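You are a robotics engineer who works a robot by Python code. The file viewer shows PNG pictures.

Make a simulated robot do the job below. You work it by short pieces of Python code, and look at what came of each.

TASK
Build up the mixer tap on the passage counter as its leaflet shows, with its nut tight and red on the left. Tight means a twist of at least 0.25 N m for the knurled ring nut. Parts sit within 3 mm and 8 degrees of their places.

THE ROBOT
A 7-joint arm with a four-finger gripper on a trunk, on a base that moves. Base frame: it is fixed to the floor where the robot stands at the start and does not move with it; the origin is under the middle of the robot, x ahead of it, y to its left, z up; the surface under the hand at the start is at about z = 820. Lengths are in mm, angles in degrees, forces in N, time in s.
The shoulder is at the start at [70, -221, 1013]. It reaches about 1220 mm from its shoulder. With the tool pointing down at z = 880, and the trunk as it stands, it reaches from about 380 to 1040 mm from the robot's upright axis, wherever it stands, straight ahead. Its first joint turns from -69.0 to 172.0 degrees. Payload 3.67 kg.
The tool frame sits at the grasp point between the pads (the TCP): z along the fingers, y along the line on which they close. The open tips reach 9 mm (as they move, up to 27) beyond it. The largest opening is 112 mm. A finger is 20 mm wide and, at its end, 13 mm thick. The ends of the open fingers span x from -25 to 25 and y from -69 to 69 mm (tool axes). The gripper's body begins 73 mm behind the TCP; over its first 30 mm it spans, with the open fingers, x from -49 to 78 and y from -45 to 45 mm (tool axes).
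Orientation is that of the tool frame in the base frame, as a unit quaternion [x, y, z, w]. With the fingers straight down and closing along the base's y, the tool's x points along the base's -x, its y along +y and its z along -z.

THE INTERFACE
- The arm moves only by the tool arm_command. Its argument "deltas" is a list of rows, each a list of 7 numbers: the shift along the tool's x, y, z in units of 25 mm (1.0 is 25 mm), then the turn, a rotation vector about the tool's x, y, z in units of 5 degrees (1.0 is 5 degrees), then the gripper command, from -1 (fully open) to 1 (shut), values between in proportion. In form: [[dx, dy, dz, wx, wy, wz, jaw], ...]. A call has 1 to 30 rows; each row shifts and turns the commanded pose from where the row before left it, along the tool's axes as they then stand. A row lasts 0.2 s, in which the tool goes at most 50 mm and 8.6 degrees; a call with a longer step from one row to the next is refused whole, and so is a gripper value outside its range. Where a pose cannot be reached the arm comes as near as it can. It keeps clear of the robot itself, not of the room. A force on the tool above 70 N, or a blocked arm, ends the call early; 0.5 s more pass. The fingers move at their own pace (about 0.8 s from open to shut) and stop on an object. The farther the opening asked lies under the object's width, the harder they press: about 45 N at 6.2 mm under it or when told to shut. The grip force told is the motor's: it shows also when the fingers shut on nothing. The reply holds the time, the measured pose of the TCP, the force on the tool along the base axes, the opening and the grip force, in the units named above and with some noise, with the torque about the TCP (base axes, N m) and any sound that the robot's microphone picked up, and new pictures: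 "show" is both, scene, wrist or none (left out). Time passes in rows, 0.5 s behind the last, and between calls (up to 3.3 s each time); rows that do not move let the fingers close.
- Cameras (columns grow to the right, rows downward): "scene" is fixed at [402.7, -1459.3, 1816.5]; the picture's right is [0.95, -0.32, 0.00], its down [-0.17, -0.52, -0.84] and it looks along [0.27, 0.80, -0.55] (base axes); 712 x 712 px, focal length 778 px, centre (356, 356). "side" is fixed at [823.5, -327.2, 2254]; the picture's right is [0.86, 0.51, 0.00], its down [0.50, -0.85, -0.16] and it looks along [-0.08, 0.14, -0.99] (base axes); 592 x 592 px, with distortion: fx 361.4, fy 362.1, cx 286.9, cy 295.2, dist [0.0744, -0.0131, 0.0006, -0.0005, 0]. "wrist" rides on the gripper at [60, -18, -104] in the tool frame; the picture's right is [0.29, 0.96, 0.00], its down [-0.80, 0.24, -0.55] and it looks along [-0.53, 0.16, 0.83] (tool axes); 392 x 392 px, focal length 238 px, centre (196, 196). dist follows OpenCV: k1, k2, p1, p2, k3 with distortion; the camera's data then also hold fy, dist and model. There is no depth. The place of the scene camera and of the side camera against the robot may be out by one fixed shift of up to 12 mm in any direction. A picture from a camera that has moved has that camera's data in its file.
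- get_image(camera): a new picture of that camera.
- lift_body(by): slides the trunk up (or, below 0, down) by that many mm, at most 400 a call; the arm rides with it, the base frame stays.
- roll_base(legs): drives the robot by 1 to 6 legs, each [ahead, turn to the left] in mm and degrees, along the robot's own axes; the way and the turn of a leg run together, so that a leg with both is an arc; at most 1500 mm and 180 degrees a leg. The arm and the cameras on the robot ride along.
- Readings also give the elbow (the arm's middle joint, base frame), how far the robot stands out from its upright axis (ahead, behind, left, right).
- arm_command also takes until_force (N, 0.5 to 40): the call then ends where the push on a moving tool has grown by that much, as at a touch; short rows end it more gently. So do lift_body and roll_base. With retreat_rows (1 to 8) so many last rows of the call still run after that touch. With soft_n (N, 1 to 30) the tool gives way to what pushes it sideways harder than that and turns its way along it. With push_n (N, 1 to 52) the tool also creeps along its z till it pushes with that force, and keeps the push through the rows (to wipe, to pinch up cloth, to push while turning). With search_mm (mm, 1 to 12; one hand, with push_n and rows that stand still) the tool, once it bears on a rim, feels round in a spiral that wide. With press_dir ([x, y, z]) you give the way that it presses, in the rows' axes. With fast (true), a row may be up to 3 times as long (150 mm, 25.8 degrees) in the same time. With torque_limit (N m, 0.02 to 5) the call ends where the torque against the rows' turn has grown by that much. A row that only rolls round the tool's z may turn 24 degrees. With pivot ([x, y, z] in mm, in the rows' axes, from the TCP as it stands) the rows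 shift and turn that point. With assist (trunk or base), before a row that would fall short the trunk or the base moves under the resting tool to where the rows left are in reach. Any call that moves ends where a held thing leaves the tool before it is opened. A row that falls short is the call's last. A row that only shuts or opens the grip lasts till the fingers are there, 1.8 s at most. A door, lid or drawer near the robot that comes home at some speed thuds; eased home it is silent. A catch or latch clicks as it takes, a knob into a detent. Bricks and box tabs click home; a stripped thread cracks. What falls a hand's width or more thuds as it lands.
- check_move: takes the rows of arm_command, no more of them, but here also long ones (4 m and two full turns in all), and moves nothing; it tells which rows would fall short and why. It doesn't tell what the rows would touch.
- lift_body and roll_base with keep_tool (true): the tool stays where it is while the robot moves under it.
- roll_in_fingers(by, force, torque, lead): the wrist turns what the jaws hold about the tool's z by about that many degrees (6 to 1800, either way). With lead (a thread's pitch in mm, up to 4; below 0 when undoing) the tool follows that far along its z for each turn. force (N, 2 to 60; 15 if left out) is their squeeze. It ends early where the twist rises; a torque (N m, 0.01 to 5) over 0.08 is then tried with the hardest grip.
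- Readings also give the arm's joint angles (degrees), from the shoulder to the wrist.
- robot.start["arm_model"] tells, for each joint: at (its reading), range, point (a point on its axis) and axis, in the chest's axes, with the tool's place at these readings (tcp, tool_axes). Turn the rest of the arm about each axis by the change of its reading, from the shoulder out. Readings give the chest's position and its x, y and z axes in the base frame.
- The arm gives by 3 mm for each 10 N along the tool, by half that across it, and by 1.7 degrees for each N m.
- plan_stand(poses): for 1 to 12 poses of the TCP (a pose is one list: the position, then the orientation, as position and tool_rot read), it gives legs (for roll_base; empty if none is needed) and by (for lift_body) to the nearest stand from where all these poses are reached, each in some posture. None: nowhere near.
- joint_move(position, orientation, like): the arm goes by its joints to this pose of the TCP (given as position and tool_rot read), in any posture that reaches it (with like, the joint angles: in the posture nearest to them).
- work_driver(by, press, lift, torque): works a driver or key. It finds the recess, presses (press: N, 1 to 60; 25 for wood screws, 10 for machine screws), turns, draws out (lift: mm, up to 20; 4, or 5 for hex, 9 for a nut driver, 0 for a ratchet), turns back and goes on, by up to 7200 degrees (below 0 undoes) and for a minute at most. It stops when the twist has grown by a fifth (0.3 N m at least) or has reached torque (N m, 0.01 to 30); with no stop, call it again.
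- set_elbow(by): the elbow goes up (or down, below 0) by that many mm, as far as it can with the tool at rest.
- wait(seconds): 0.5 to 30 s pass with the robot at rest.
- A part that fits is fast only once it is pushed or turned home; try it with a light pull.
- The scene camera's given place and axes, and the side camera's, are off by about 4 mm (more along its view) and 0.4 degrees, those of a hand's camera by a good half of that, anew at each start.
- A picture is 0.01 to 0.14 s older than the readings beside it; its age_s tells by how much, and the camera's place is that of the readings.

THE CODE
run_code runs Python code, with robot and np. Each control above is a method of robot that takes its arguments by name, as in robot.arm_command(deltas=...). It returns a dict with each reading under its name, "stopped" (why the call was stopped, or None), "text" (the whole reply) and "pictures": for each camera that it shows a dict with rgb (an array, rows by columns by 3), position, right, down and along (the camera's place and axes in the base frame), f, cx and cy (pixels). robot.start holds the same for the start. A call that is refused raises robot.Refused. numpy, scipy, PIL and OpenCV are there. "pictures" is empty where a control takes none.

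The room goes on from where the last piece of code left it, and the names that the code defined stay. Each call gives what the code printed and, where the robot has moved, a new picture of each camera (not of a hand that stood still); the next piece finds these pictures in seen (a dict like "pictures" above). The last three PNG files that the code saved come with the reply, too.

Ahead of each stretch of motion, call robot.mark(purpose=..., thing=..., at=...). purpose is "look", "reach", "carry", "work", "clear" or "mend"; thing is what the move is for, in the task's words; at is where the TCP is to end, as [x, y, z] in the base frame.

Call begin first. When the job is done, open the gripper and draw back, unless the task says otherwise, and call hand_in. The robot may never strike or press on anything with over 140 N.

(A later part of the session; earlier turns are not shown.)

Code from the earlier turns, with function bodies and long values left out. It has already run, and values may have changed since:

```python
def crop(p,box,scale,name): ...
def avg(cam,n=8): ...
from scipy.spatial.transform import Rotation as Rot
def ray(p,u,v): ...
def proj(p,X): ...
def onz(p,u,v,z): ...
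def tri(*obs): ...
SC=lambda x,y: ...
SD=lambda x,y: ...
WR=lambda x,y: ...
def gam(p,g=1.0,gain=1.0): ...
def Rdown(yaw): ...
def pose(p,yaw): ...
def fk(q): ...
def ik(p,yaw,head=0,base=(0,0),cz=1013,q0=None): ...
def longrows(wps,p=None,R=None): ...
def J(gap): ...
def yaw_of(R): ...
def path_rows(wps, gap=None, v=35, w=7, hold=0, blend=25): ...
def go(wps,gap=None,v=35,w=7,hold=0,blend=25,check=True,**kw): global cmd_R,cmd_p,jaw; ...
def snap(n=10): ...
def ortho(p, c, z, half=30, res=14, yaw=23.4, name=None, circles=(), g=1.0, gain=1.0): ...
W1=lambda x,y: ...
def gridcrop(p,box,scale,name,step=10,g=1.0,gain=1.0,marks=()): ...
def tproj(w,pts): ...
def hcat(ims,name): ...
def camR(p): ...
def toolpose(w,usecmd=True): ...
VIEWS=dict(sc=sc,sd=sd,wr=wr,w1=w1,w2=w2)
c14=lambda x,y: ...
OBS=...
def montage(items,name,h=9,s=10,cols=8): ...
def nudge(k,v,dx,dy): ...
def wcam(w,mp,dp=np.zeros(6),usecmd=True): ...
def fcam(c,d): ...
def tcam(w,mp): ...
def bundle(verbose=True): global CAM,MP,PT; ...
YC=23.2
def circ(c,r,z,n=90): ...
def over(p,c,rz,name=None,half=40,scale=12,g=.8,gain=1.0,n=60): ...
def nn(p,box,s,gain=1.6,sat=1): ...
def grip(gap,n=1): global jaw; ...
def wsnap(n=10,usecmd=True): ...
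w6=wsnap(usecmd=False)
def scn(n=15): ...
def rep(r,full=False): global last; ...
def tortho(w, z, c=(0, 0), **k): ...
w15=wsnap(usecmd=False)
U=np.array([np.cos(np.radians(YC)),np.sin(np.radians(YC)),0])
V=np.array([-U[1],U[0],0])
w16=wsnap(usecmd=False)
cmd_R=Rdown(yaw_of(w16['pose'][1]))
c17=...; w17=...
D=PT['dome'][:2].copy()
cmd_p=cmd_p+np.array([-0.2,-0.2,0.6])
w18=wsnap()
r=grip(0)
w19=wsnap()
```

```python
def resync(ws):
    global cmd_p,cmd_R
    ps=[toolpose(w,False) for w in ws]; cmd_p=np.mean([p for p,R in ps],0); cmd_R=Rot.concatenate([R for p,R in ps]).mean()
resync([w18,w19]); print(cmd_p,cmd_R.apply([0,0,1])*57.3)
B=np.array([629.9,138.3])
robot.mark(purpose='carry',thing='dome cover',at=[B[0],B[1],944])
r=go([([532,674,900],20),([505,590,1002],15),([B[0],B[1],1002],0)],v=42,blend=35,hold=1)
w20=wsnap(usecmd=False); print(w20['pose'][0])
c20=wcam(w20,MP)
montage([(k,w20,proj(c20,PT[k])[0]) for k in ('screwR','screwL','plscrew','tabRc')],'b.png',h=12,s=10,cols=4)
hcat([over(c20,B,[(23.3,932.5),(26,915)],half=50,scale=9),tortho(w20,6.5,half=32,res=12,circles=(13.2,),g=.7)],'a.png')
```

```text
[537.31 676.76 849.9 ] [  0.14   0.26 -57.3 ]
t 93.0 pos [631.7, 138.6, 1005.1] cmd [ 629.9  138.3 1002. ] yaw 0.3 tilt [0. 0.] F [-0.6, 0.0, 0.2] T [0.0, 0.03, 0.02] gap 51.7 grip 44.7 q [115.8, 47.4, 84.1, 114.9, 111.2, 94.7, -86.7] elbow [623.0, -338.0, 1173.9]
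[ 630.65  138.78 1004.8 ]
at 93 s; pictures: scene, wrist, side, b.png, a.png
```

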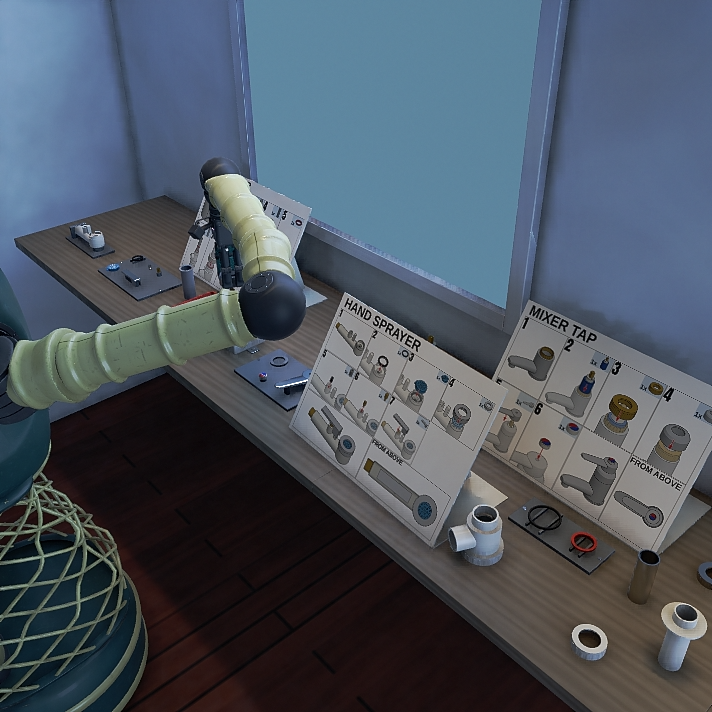

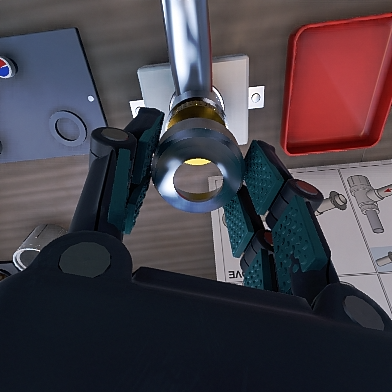

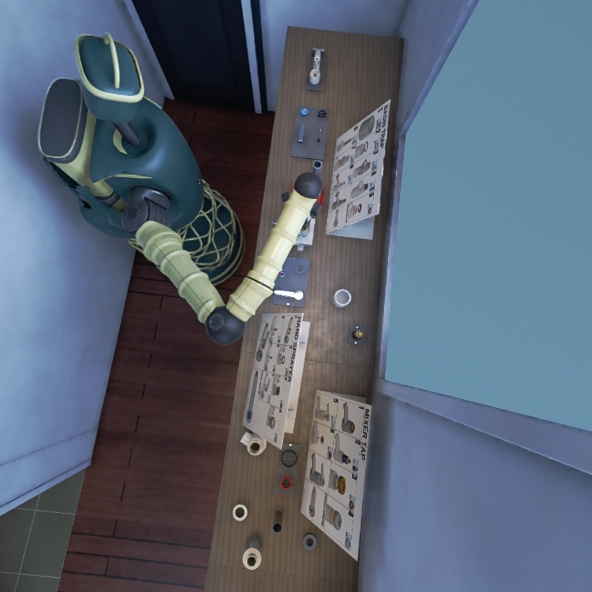

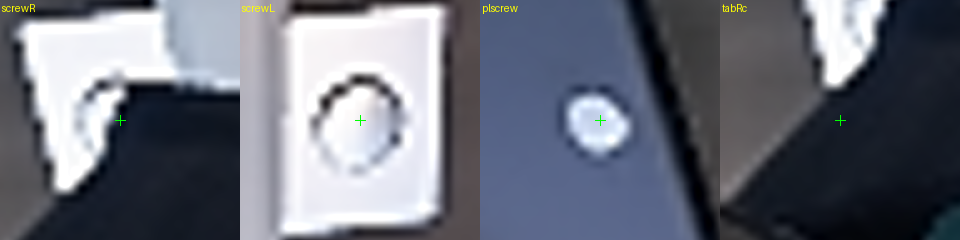

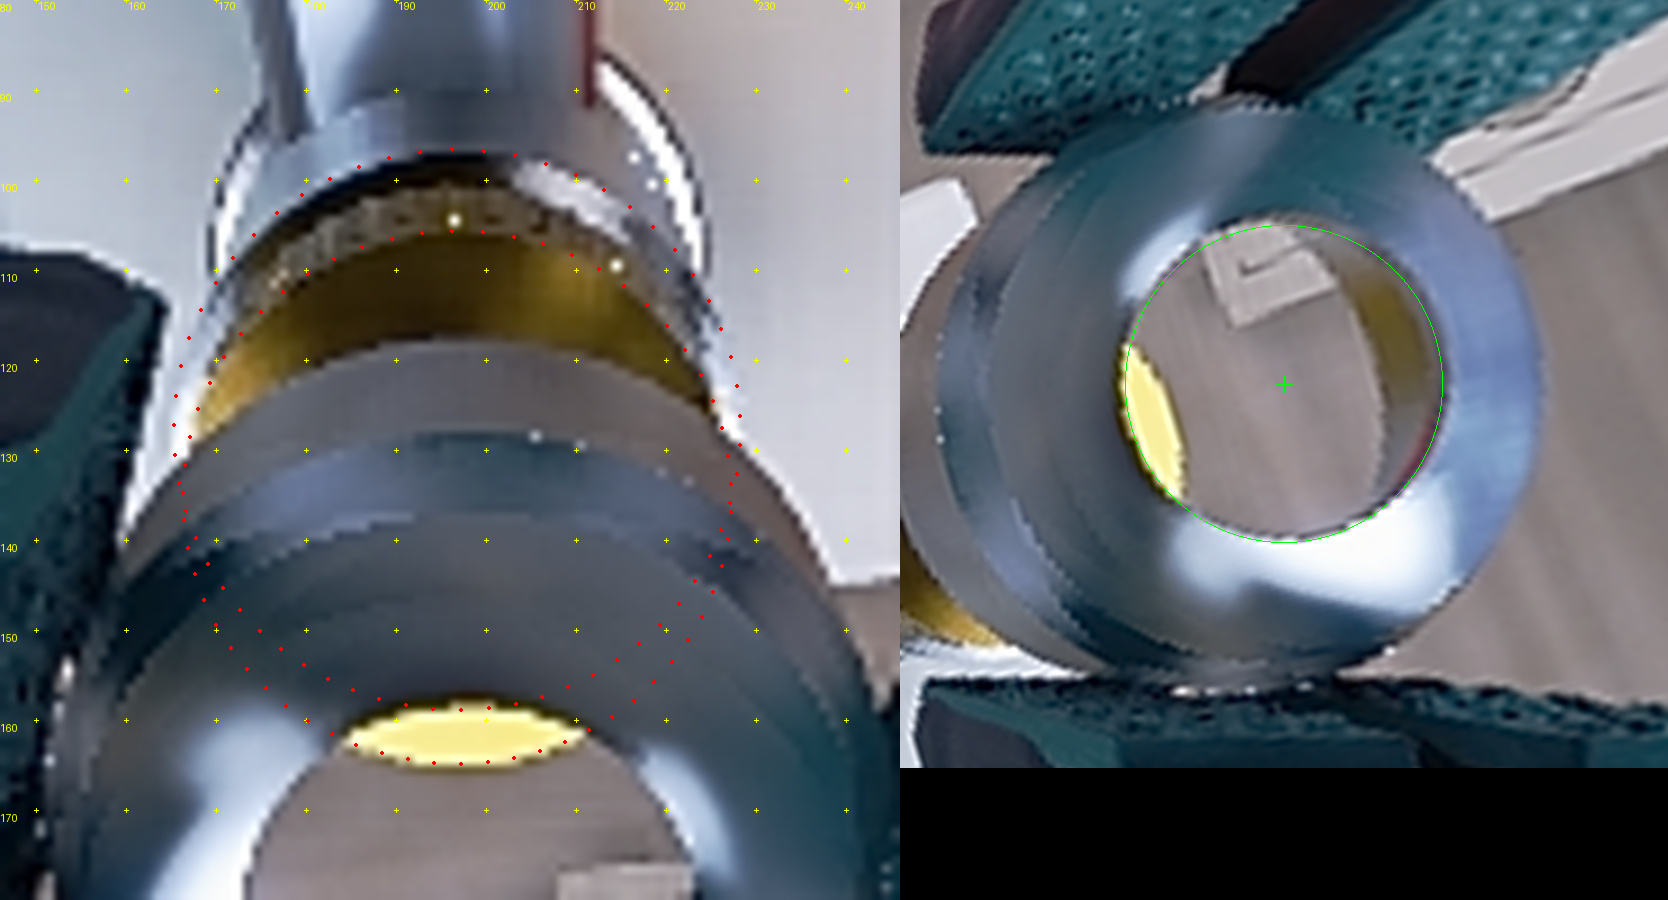

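```python
resync([w20]); print(cmd_R.apply([0,0,1])*57.3)
r=go([([629.9,138.1,975],0),([629.9,138.1,940],0)],v=4.5,blend=3,until_force=6)
w21=wsnap(usecmd=False); print(w21['pose'][0])
hcat([tortho(w21,6.5,half=38,res=12,circles=(13.2,),g=.7)],'a.png')
```

```text
[  0.01  -0.   -57.3 ]
t 96.0 pos [629.1, 138.1, 959.3] cmd [629.1 138.1 959.3] yaw -0.2 tilt [0.12 0.23] F [1.7, 0.1, 0.0] T [0.05, 0.01, 0.03] gap 51.7 grip 44.2 q [112.9, 48.2, 82.8, 117.2, 107.8, 91.9, -85.3] elbow [630.5, -342.7, 1155.6]
   > stopped in row 13: the force on the tool changed by as much as was asked; the commanded pose now lies on the row's line, as far along as the tool got
[629.48 138.17 959.59]
at 96 s; pictures: scene, wrist, side, a.png
```

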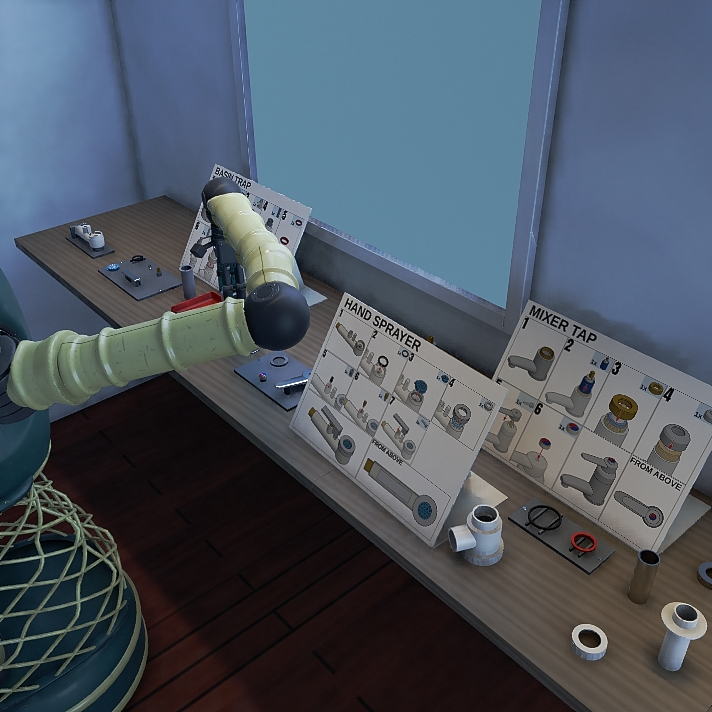

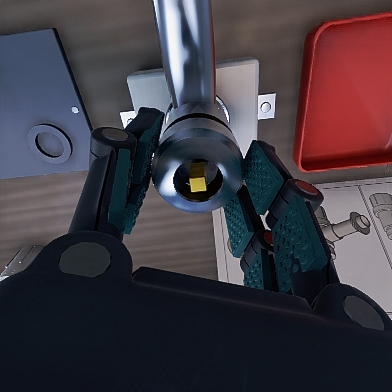

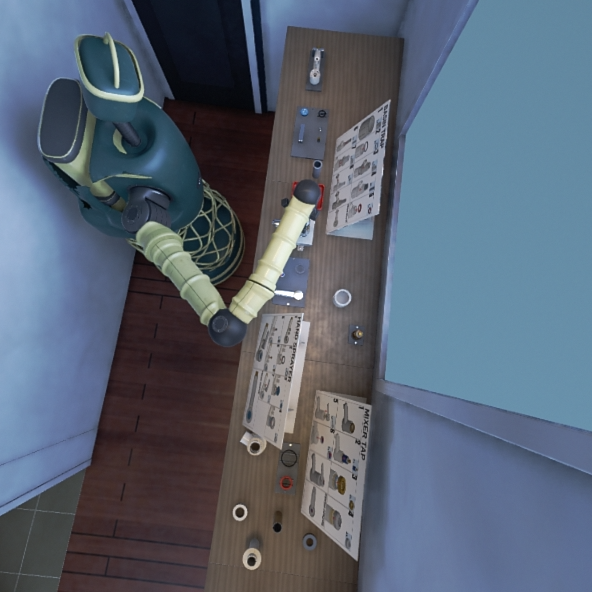

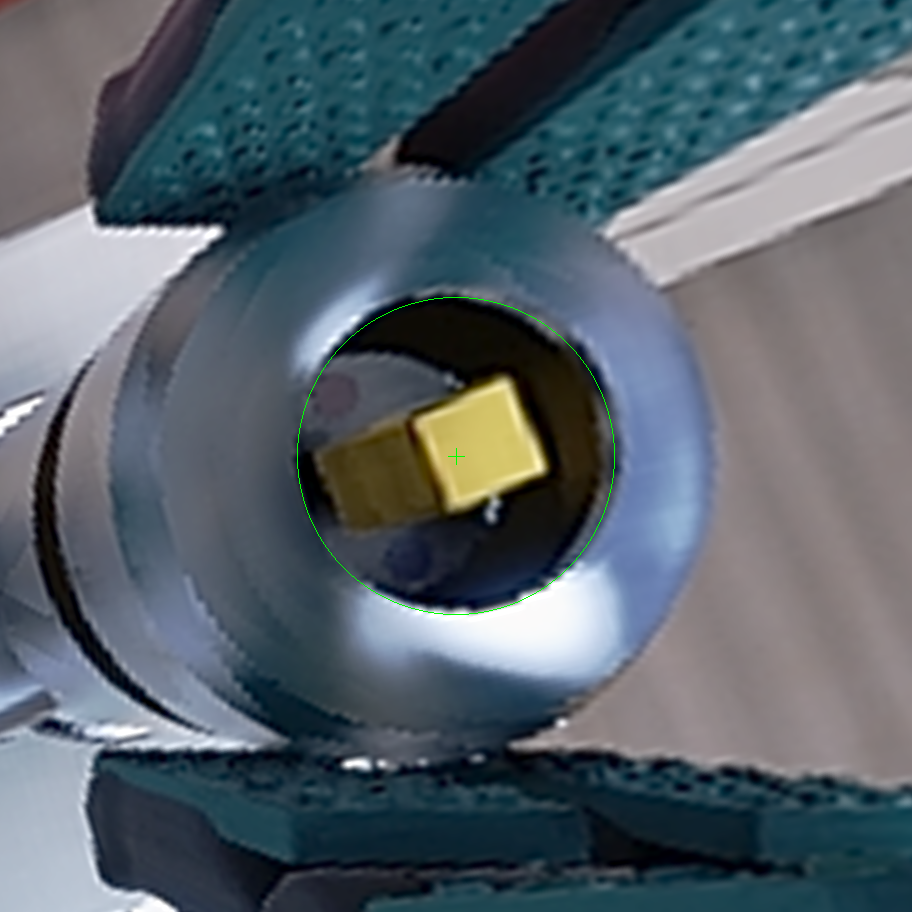

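```python
robot.mark(purpose='work',thing='dome cover',at=[B[0],B[1],944.5])
r=robot.arm_command(deltas=[[0,0,0,0,0,0,1]]*10,push_n=20,soft_n=3); rep(r)
w22=wsnap(usecmd=False); print(w22['pose'][0])
hcat([tortho(w22,6.5,half=42,res=11,circles=(13.2,),g=.7)],'a.png')
```

```text
t 98.1 pos [631.5, 138.8, 945.7] cmd [629.1 138.1 959.3] yaw -0.2 tilt [0.23 0.23] F [1.0, 0.9, 19.2] T [0.0, 0.05, -0.03] gap 51.7 grip 44.8 q [112.1, 48.3, 81.9, 117.6, 106.7, 90.7, -85.3] elbow [634.6, -341.7, 1146.3]
   > mean force: [3.46, 0.4, 11.24]
   > heard: snap
[631.14 138.25 945.43]
at 98 s; pictures: scene, wrist, side, a.png
```

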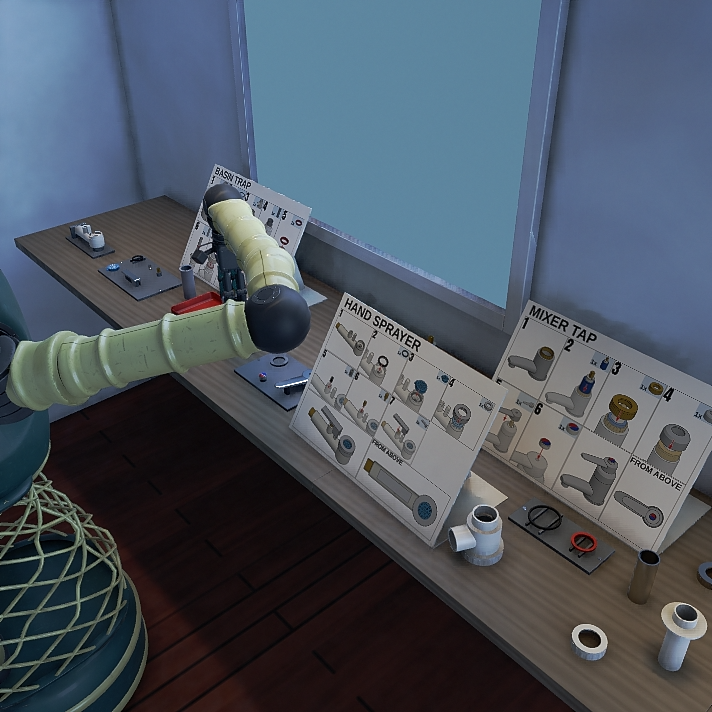

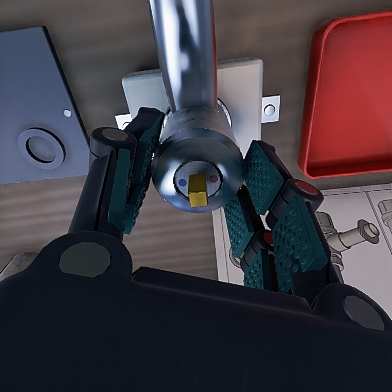

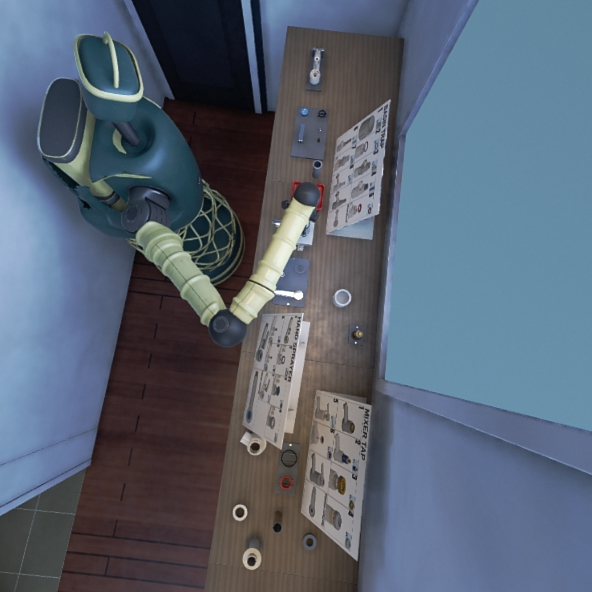

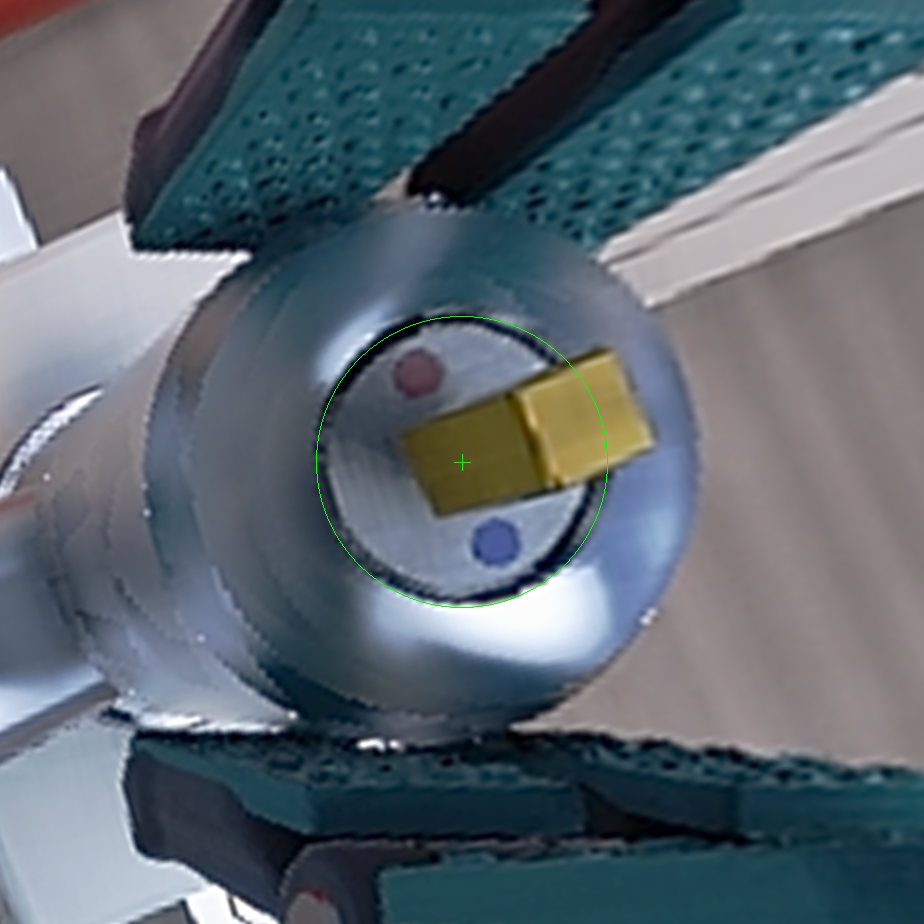

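```python
r=robot.arm_command(deltas=[[0,0,-7.0/25/3,0,0,0,1]]*3+[[0,0,0,0,0,0,1]]*2); rep(r)
w23=wsnap(usecmd=False); print(w23['pose'][0])
L=PT['lhole']
c=L-35*U
hcat([ortho(CAM['w2'],c,L[2],half=60,res=7,yaw=YC),ortho(CAM['w3'],L,L[2],half=30,res=14,yaw=YC,circles=(2.7,16.5))],'a.png')
C=PT['cap']
hcat([ortho(CAM['w2'],C,C[2],half=14,res=25,yaw=YC,circles=(9,)),ortho(CAM['w3'],C,C[2],half=14,res=25,yaw=YC,circles=(9,))],'b.png')
c15=wcam(w15,MP); c6=wcam(w6,MP)
hcat([over(CAM['sc'],C,[(9,C[2]),(9,C[2]-6),(6,825.5)],half=12,scale=24,n=20),over(c15,C,[(9,C[2]),(9,C[2]-6),(6,825.5)],half=14,scale=20,n=20),over(c6,C,[(9,C[2]),(9,C[2]-6),(6,825.5)],half=14,scale=20,n=20)],'c.png')
```

```text
t 99.2 pos [631.5, 138.8, 945.7] cmd [629.1 138.1 959.3] yaw -0.2 tilt [0.12 0.23] F [0.9, -0.1, 2.0] T [0.04, -0.04, 0.0] gap 51.7 grip 44.2 q [112.2, 48.3, 81.8, 117.6, 106.8, 90.7, -85.3] elbow [632.6, -342.3, 1150.2]
   > mean force: [0.27, 1.45, 3.47]
[631.15 138.33 945.42]
at 99 s; pictures: scene, wrist, side, a.png, b.png, c.png
```

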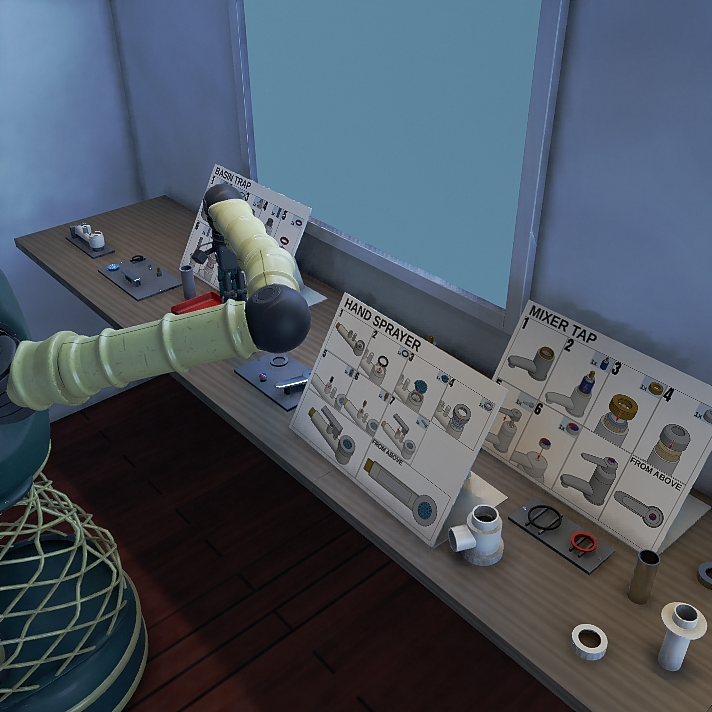

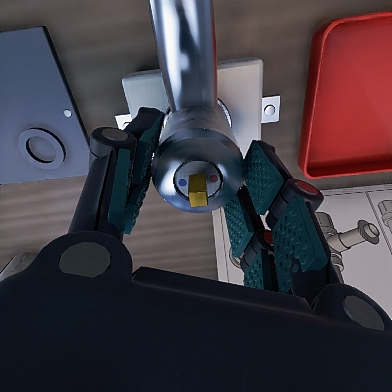

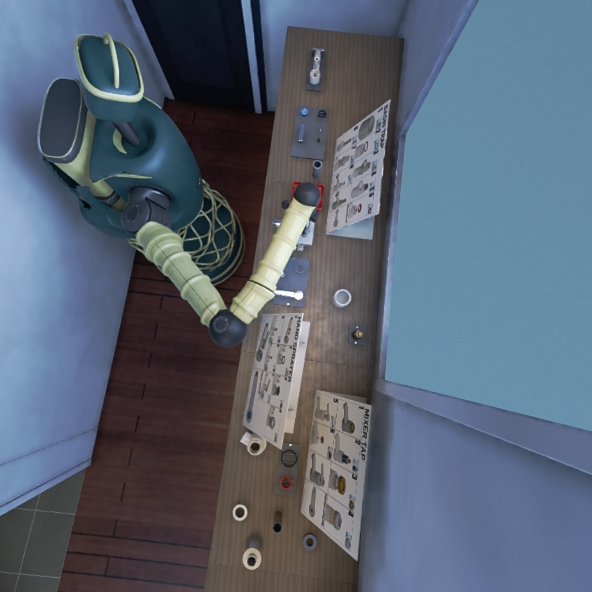

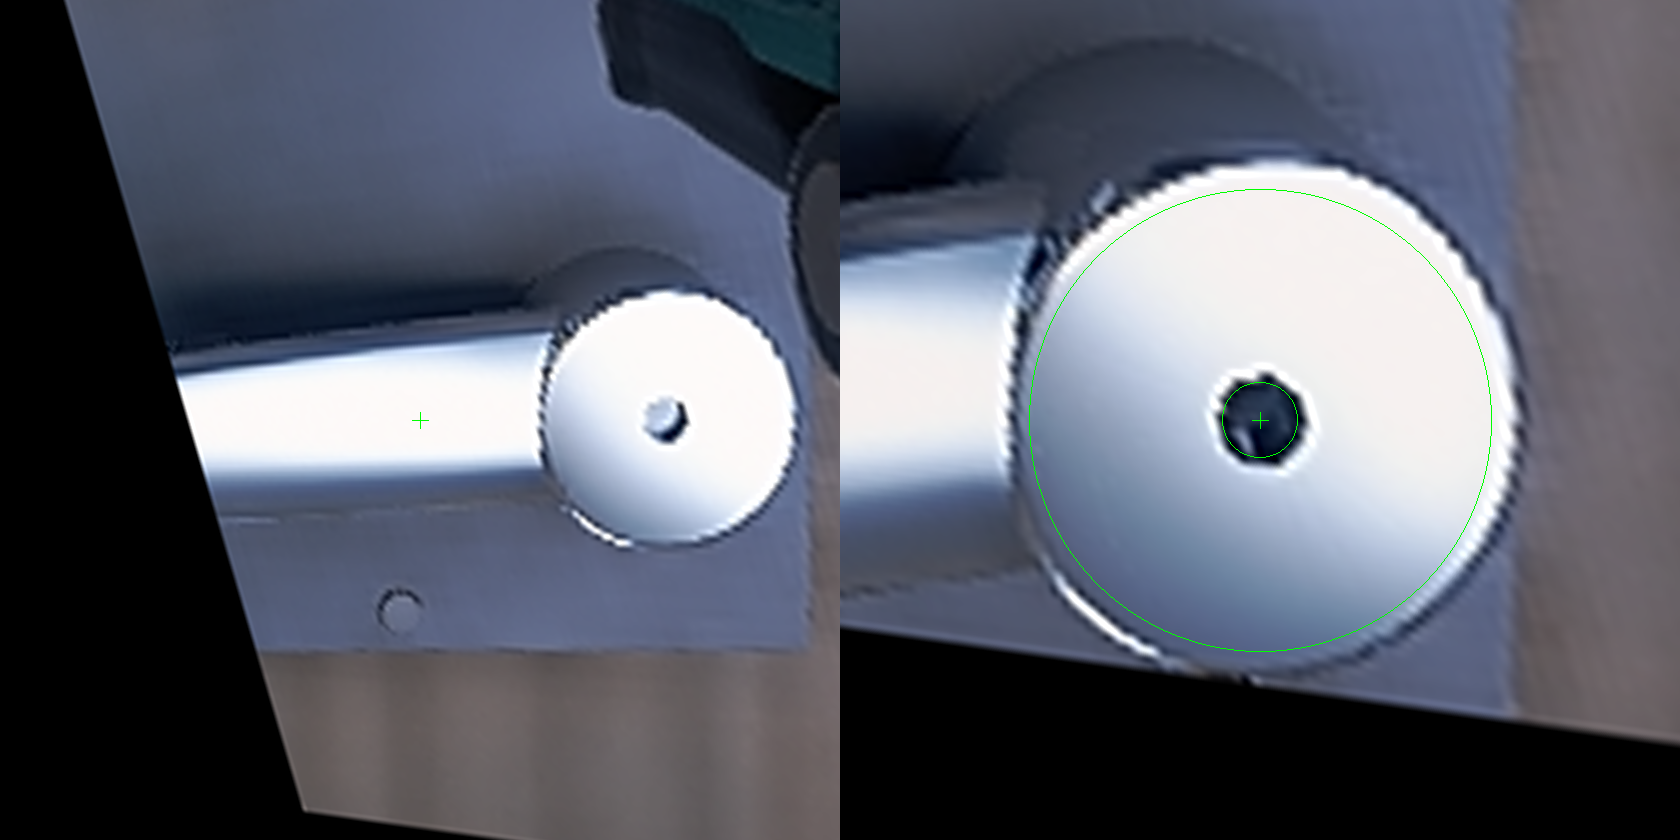

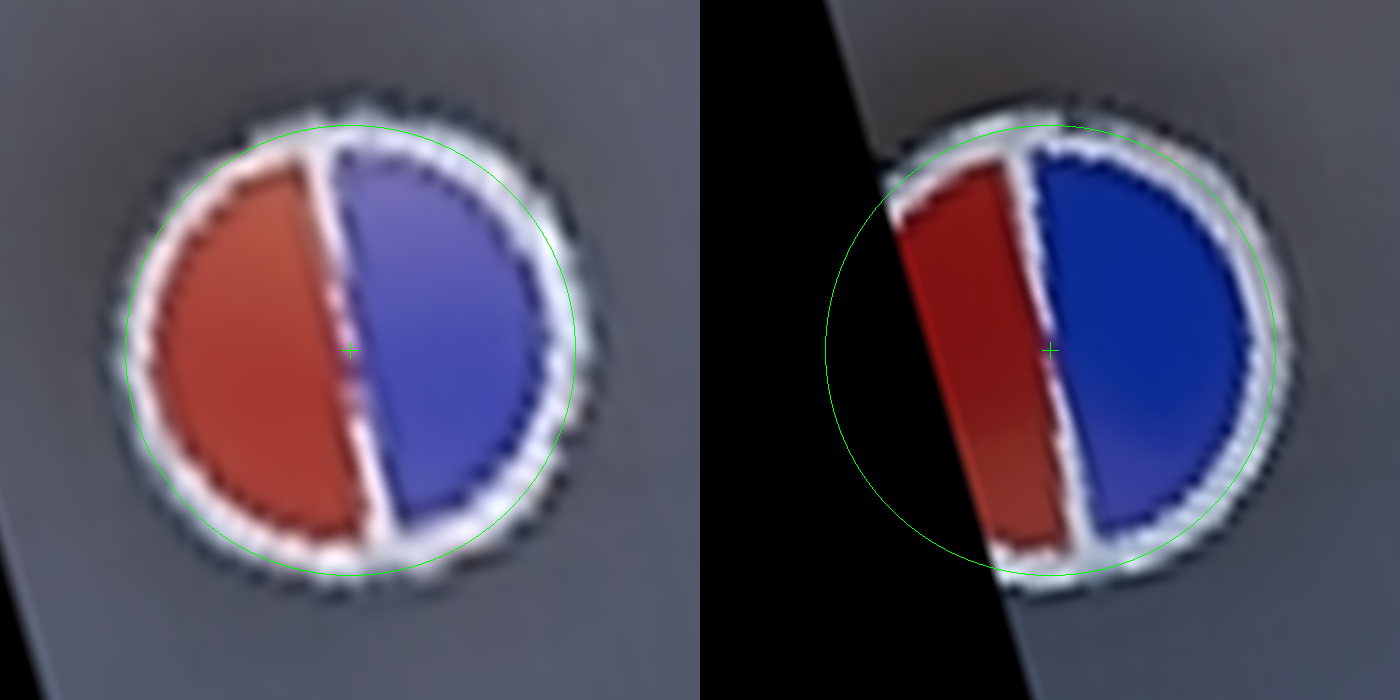

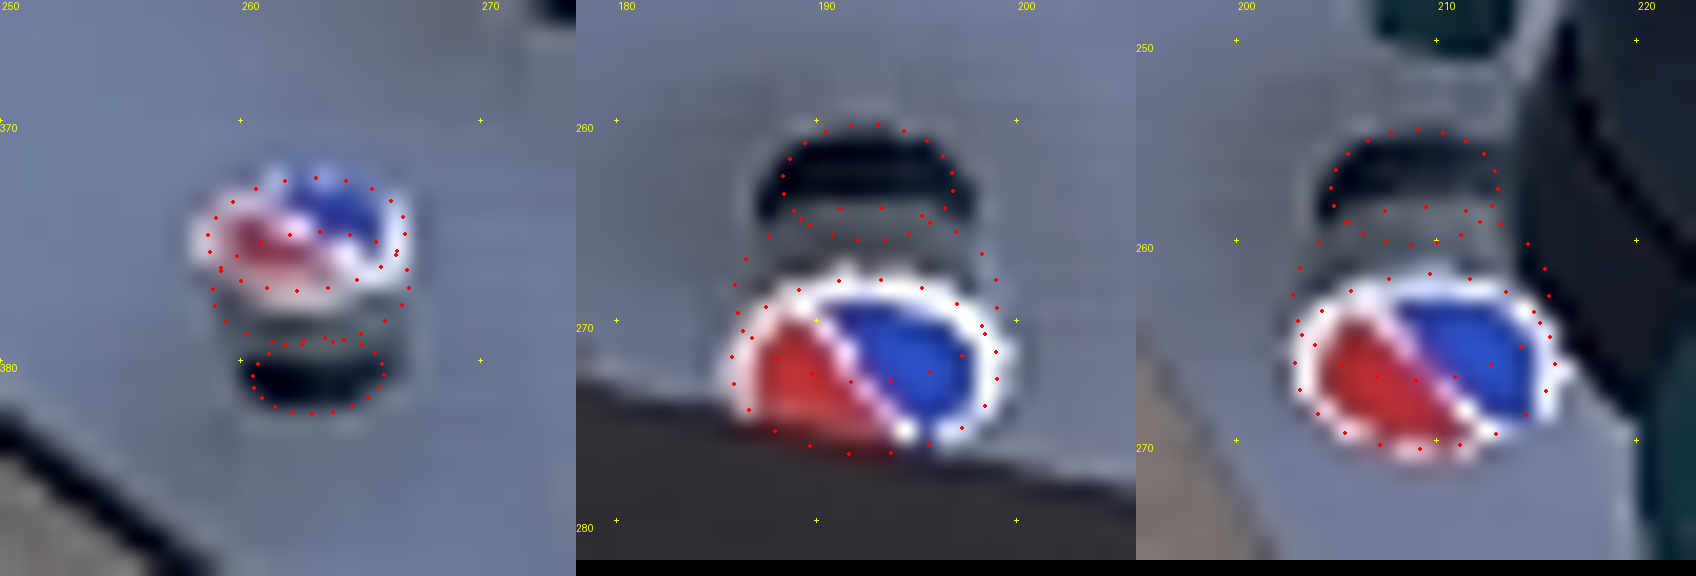

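```python
r=robot.arm_command(deltas=[[0,0,-2.3/25,0,0,0,1]]+[[0,0,0,0,0,0,1]]*2); rep(r)
w24=wsnap(usecmd=False); print(w24['pose'][0])
if r['contact_force'][2]<-1.5 and w24['pose'][0][2]<946.8:
    robot.mark(purpose='clear',thing='dome cover',at=[631,138.3,1005])
    r=grip(64); w25=wsnap(usecmd=False); resync([w25]); cmd_R=Rdown(yaw_of(cmd_R))
    robot.mark(purpose='reach',thing='lever',at=[L[0],L[1],857])
    r=go([([631,138.3,1015],2),([700,0,990],15),([L[0]-2,L[1]+2,915],YC)],blend=20,hold=1)
    w26=wsnap(usecmd=False); print(w26['pose'][0],yaw_of(w26['pose'][1])); c26=wcam(w26,MP)
    hcat([ortho(c26,L-38*U,L[2],half=62,res=7,yaw=YC),ortho(c26,L,L[2],half=26,res=14,yaw=YC,circles=(3.3,18.7))],'a.png')
```

```text
t 99.9 pos [631.5, 138.9, 945.7] cmd [629.1 138.1 959.3] yaw -0.2 tilt [0.12 0.23] F [-2.3, -2.7, -2.1] T [0.06, 0.02, -0.03] gap 51.7 grip 44.4 q [112.2, 48.3, 81.8, 117.6, 106.8, 90.7, -85.3] elbow [632.6, -342.3, 1150.2]
   > mean force: [-1.91, -1.34, -1.99]
[631.19 138.37 945.47]
t 100.5 pos [632.2, 137.9, 946.6] cmd [629.1 138.1 959.3] yaw -0.2 tilt [-0.12 -0.23] F [0.4, 0.5, -0.2] T [0.03, 0.0, -0.02] gap 63.5 grip 0.1 q [112.3, 48.2, 81.7, 117.4, 107.1, 91.1, -85.4] elbow [634.1, -339.8, 1151.8]
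   > mean force: [-0.9, -0.69, -1.08]
t 103.6 pos [744.4, -97.9, 915.0] cmd [745.3 -96.6 915. ] yaw 23.2 tilt [-0.07 -0.25] F [0.3, 0.6, 0.1] T [0.02, 0.02, -0.04] gap 63.5 grip 0.1 q [110.5, 72.4, 80.7, 114.7, 99.8, 97.1, -134.6] elbow [537.0, -523.9, 1073.8]
[744.4  -97.61 915.16] 23.15218875989533
at 104 s; pictures: scene, wrist, side, a.png
```

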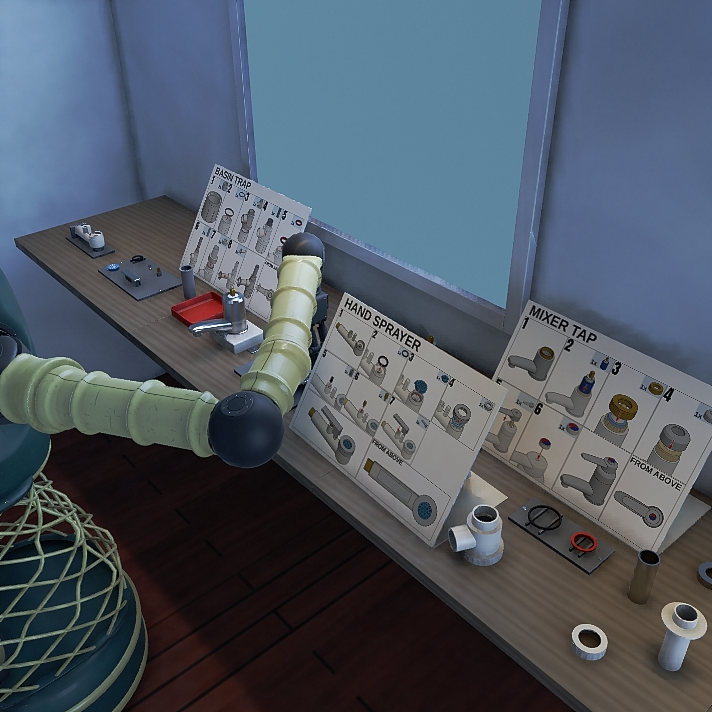

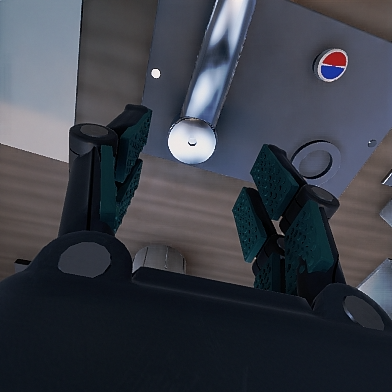

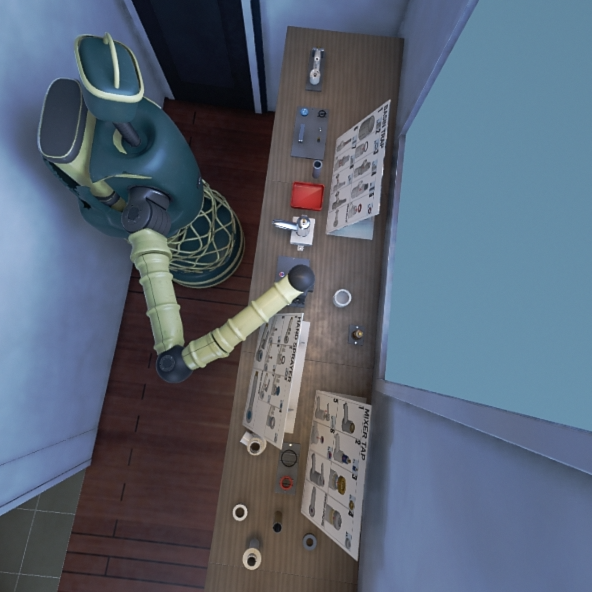

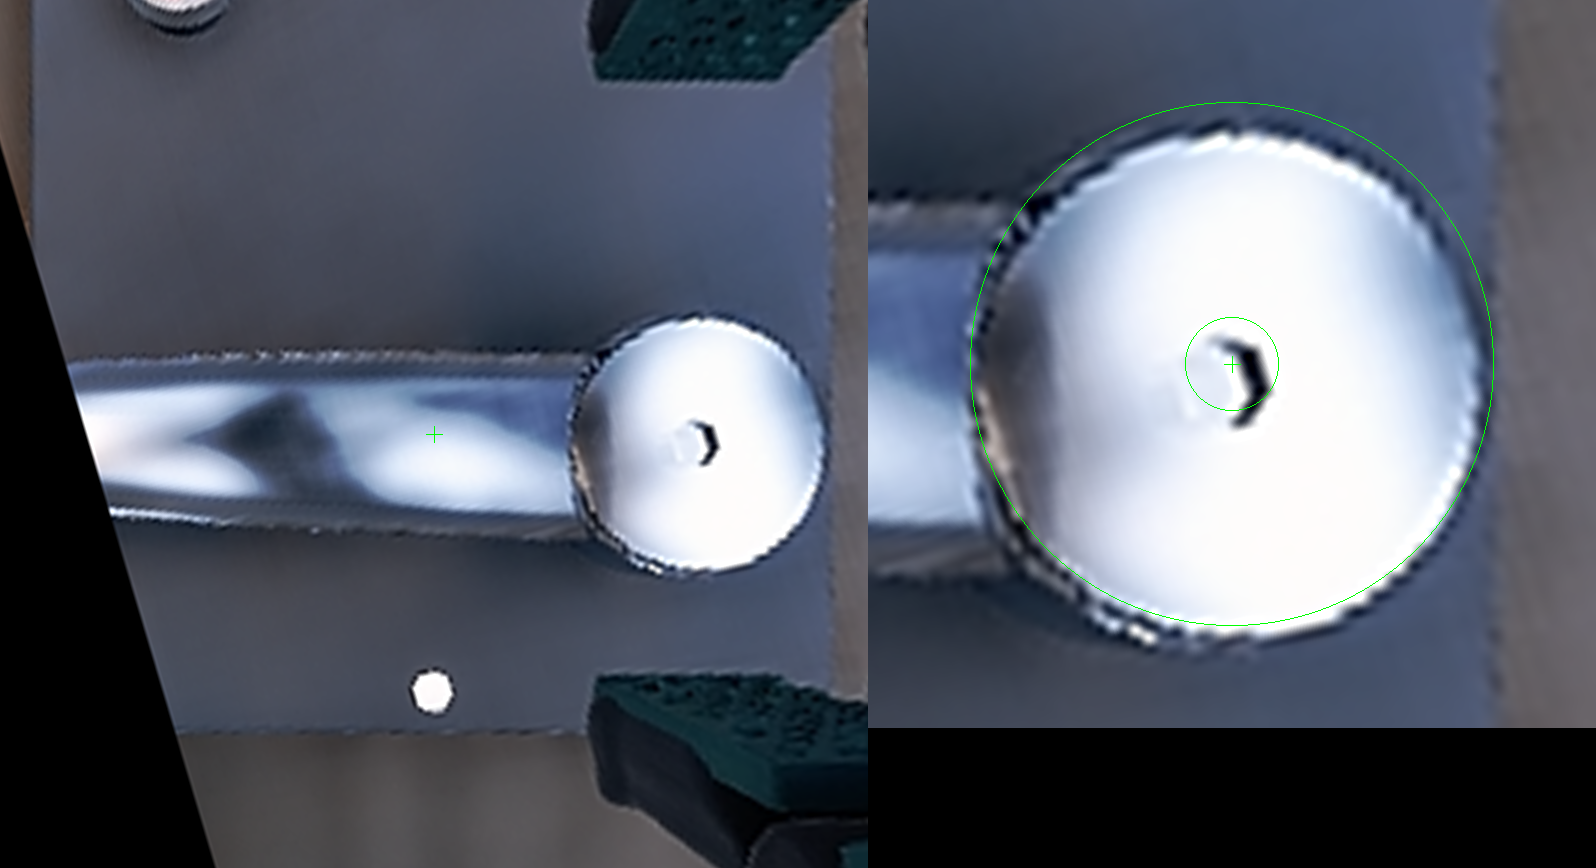

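```python
VIEWS['w26']=w26
OBS['lhole']['w26']=tuple(proj(c26,L-0.35*U-1.35*V)[0]); OBS['lhole'].pop('sd'); 
def blob(p,uv,h=6):
    x0,y0=int(uv[0])-h,int(uv[1])-h; a=p['rgb'][y0:y0+2*h+1,x0:x0+2*h+1].astype(float).mean(2); a=np.clip((a-a.min())/(a.max()-a.min())-.55,0,.25)
    yy,xx=np.mgrid[:2*h+1,:2*h+1]; return (x0+.5+(a*xx).sum()/a.sum(),y0+.5+(a*yy).sum()/a.sum())
OBS['plscrew2']['w26']=blob(w26,(156,73),7)
hcat([ortho(c26,C,C[2],half=14,res=25,yaw=YC,circles=(9.3,)),ortho(c26,PT['plscrew'],PT['plscrew'][2],half=14,res=25,yaw=YC,circles=(3.3,))],'a.png')
```

```text
at 104 s; pictures: a.png
```

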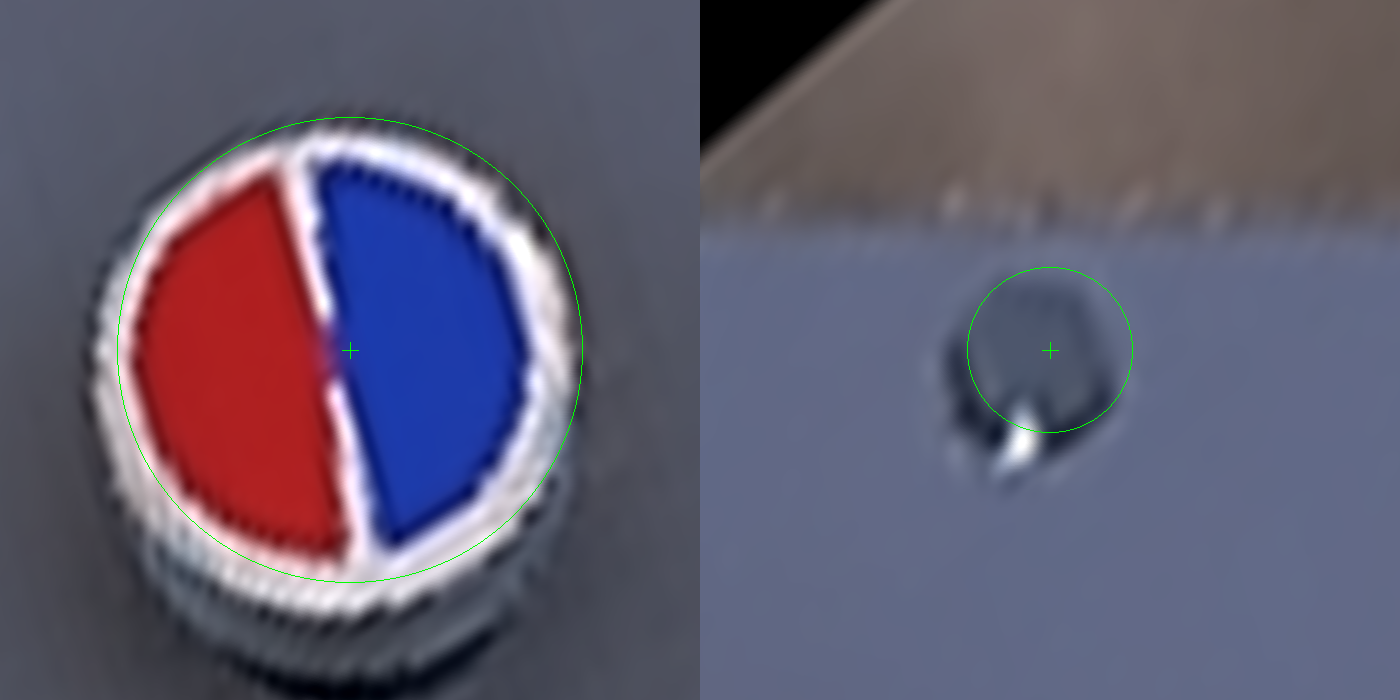

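```python
OBS['cap']['w26']=tuple(proj(c26,C-0.75*U-0.3*V)[0]); OBS['plscrew']['w26']=tuple(proj(c26,PT['plscrew']-0.55*U-0.15*V)[0])
bundle(False); L=PT['lhole'].copy(); C=PT['cap'].copy(); print(L,C,PT['bore'],PT['plc1'],PT['plscrew2'],CAM['w26']['pose'][0])
cmd_p=CAM['w26']['pose'][0].copy(); cmd_R=w26['pose'][1]; print(cmd_R.apply([0,0,1])*57.3)
r=go([([L[0],L[1],885],YC),([L[0],L[1],857],YC)],gap=54,v=18,blend=10)
w27=wsnap(usecmd=False)
r=grip(0)
w28=wsnap(usecmd=False); print(w27['pose'][0],w28['pose'][0])
zl=857-L[2]
hcat([tortho(w27,zl,half=32,res=12,circles=(3.3,18.7,),g=.8),tortho(w28,zl,half=32,res=12,circles=(3.3,18.7,),g=.8)],'a.png')
```

```text
mount [ 1.24 -0.51 -0.97  0.16 -0.16 -0.01] [0.41 0.24 0.73 0.09 0.07 0.06] fingers [ 5.25 24.83 56.1   9.15 28.35 24.95] rms 0.5603965788037022
[747.69 -99.21 847.46] [649.46 -59.92 841.4 ] [629.62 138.41 923.51] [713.52  54.15 825.5 ] [ 730.73 -148.29  826.22] [744.55 -97.24 915.01]
[ -0.08  -0.31 -57.3 ]
t 105.2 pos [748.9, -97.1, 858.0] cmd [747.7 -99.2 857. ] yaw 23.1 tilt [-0.05  0.22] F [0.3, -0.1, -0.5] T [0.01, -0.01, -0.02] gap 53.5 grip 0.1 q [107.4, 73.4, 77.6, 115.6, 96.3, 91.6, -135.2] elbow [534.3, -530.0, 1063.1]
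t 106.8 pos [748.6, -98.7, 857.9] cmd [747.7 -99.2 857. ] yaw 23.1 tilt [-0.07  0.34] F [-0.1, -0.1, 0.0] T [-0.01, -0.05, 0.02] gap 38.0 grip 44.8 q [107.5, 73.4, 77.6, 115.6, 96.4, 91.6, -135.2] elbow [534.3, -530.0, 1063.1]
   > mean force: [0.46, -0.16, 0.16]
[748.43 -97.67 857.81] [748.36 -98.43 858.04]
at 107 s; pictures: scene, wrist, side, a.png
```

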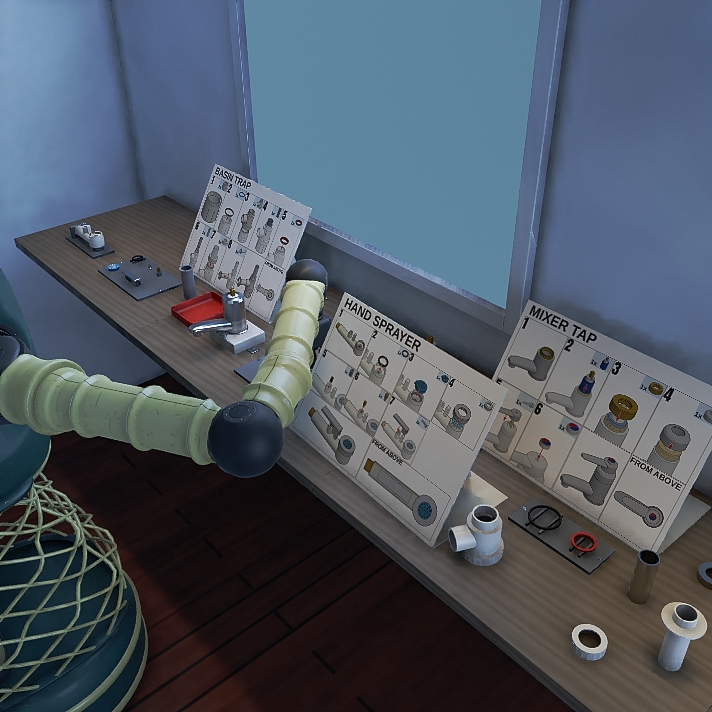

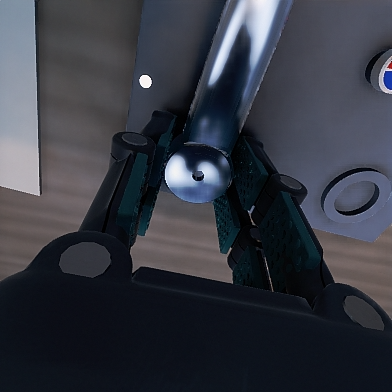

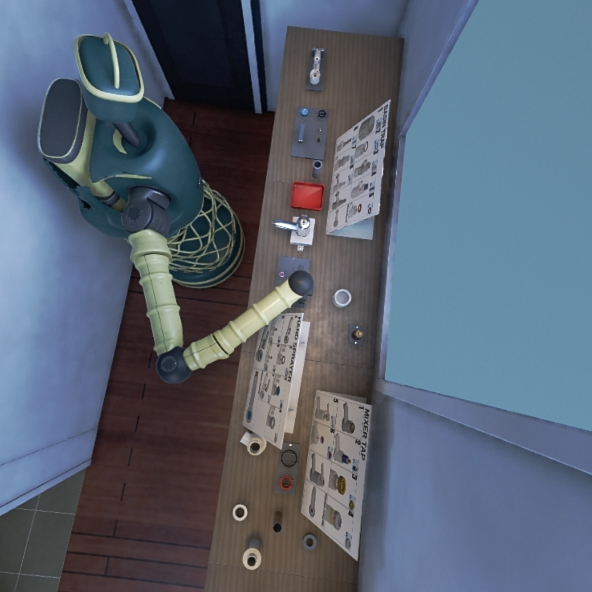

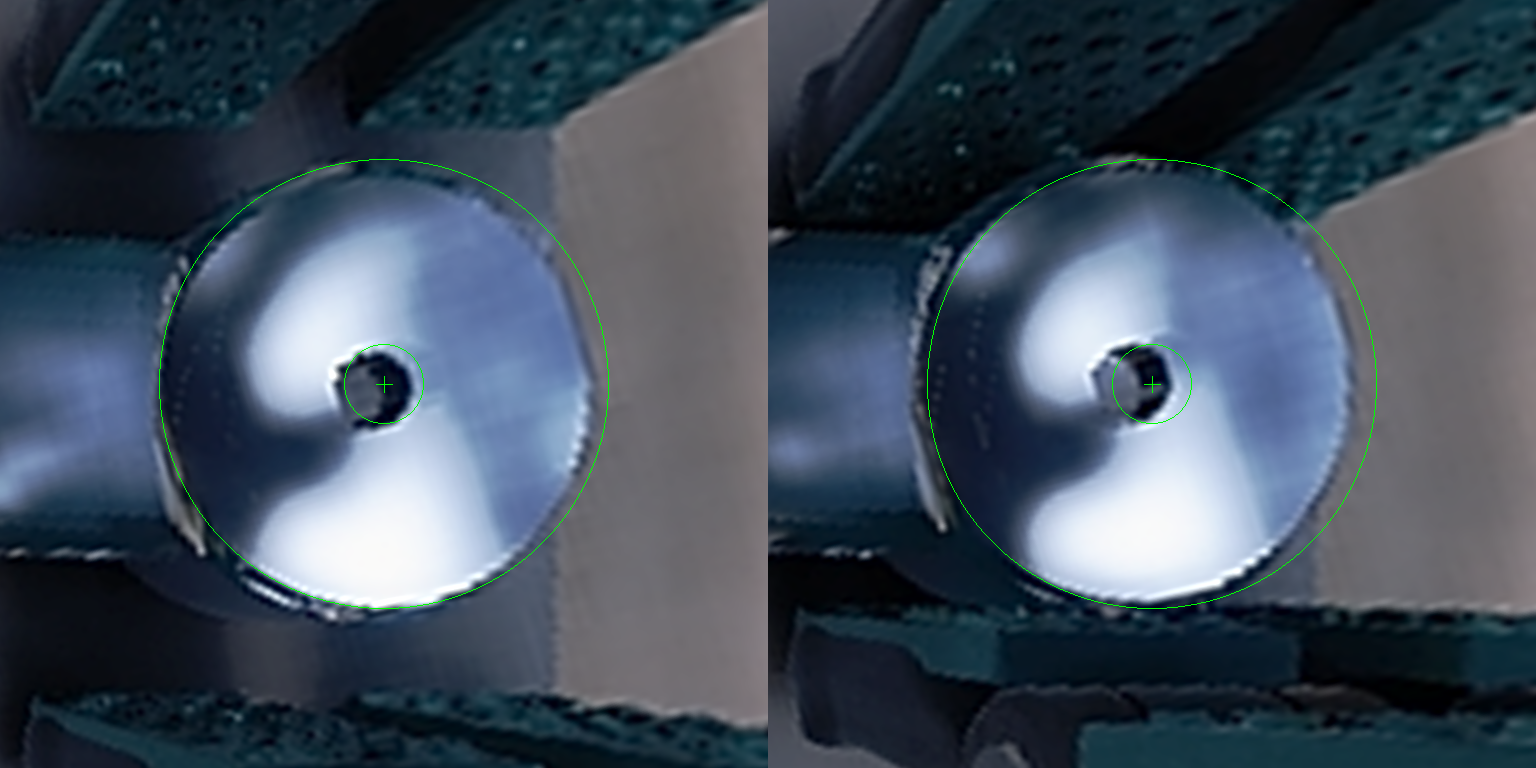

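```python
resync([w27,w28]); cmd_R=Rdown(yaw_of(cmd_R))
B=np.array([630.2,138.4])
tgt=B+1.0*U[:2]
robot.mark(purpose='carry',thing='lever',at=[tgt[0],tgt[1],975])
r=go([([748.4,-98,900],YC),([725,-45,1005],YC),([tgt[0],tgt[1],1005],YC)],blend=30,hold=1)
w29=wsnap(usecmd=False); print(w29['pose'][0],yaw_of(w29['pose'][1])); c29=wcam(w29,MP)
hcat([tortho(w28,10.5,c=(25,0),half=50,res=8,g=.8),tortho(w29,10.5,c=(25,0),half=50,res=8,g=.8)],'a.png')
montage([(k,w29,proj(c29,PT[k])[0]) for k in ('screwR','screwL','plscrew','tabRc')],'b.png',h=12,s=10,cols=4)
c25=wcam(w25,MP)
hcat([tortho(w29,10.5,half=24,res=14,circles=(3.3,18.5),g=.8),ortho(c25,B,957.3,half=12,res=28,yaw=YC,circles=(5.66,),g=.7)],'c.png')
```

```text
t 110.0 pos [630.1, 137.4, 1004.6] cmd [ 631.1  138.8 1005. ] yaw 23.4 tilt [0.15 0.38] F [-0.2, -0.2, -1.8] T [0.04, -0.02, -0.03] gap 38.0 grip 45.2 q [114.5, 47.7, 85.8, 115.2, 110.7, 95.3, -109.5] elbow [627.6, -341.4, 1168.4]
[ 629.8   137.89 1004.53] 23.529504395639332
at 110 s; pictures: scene, wrist, side, a.png, b.png, c.png
```

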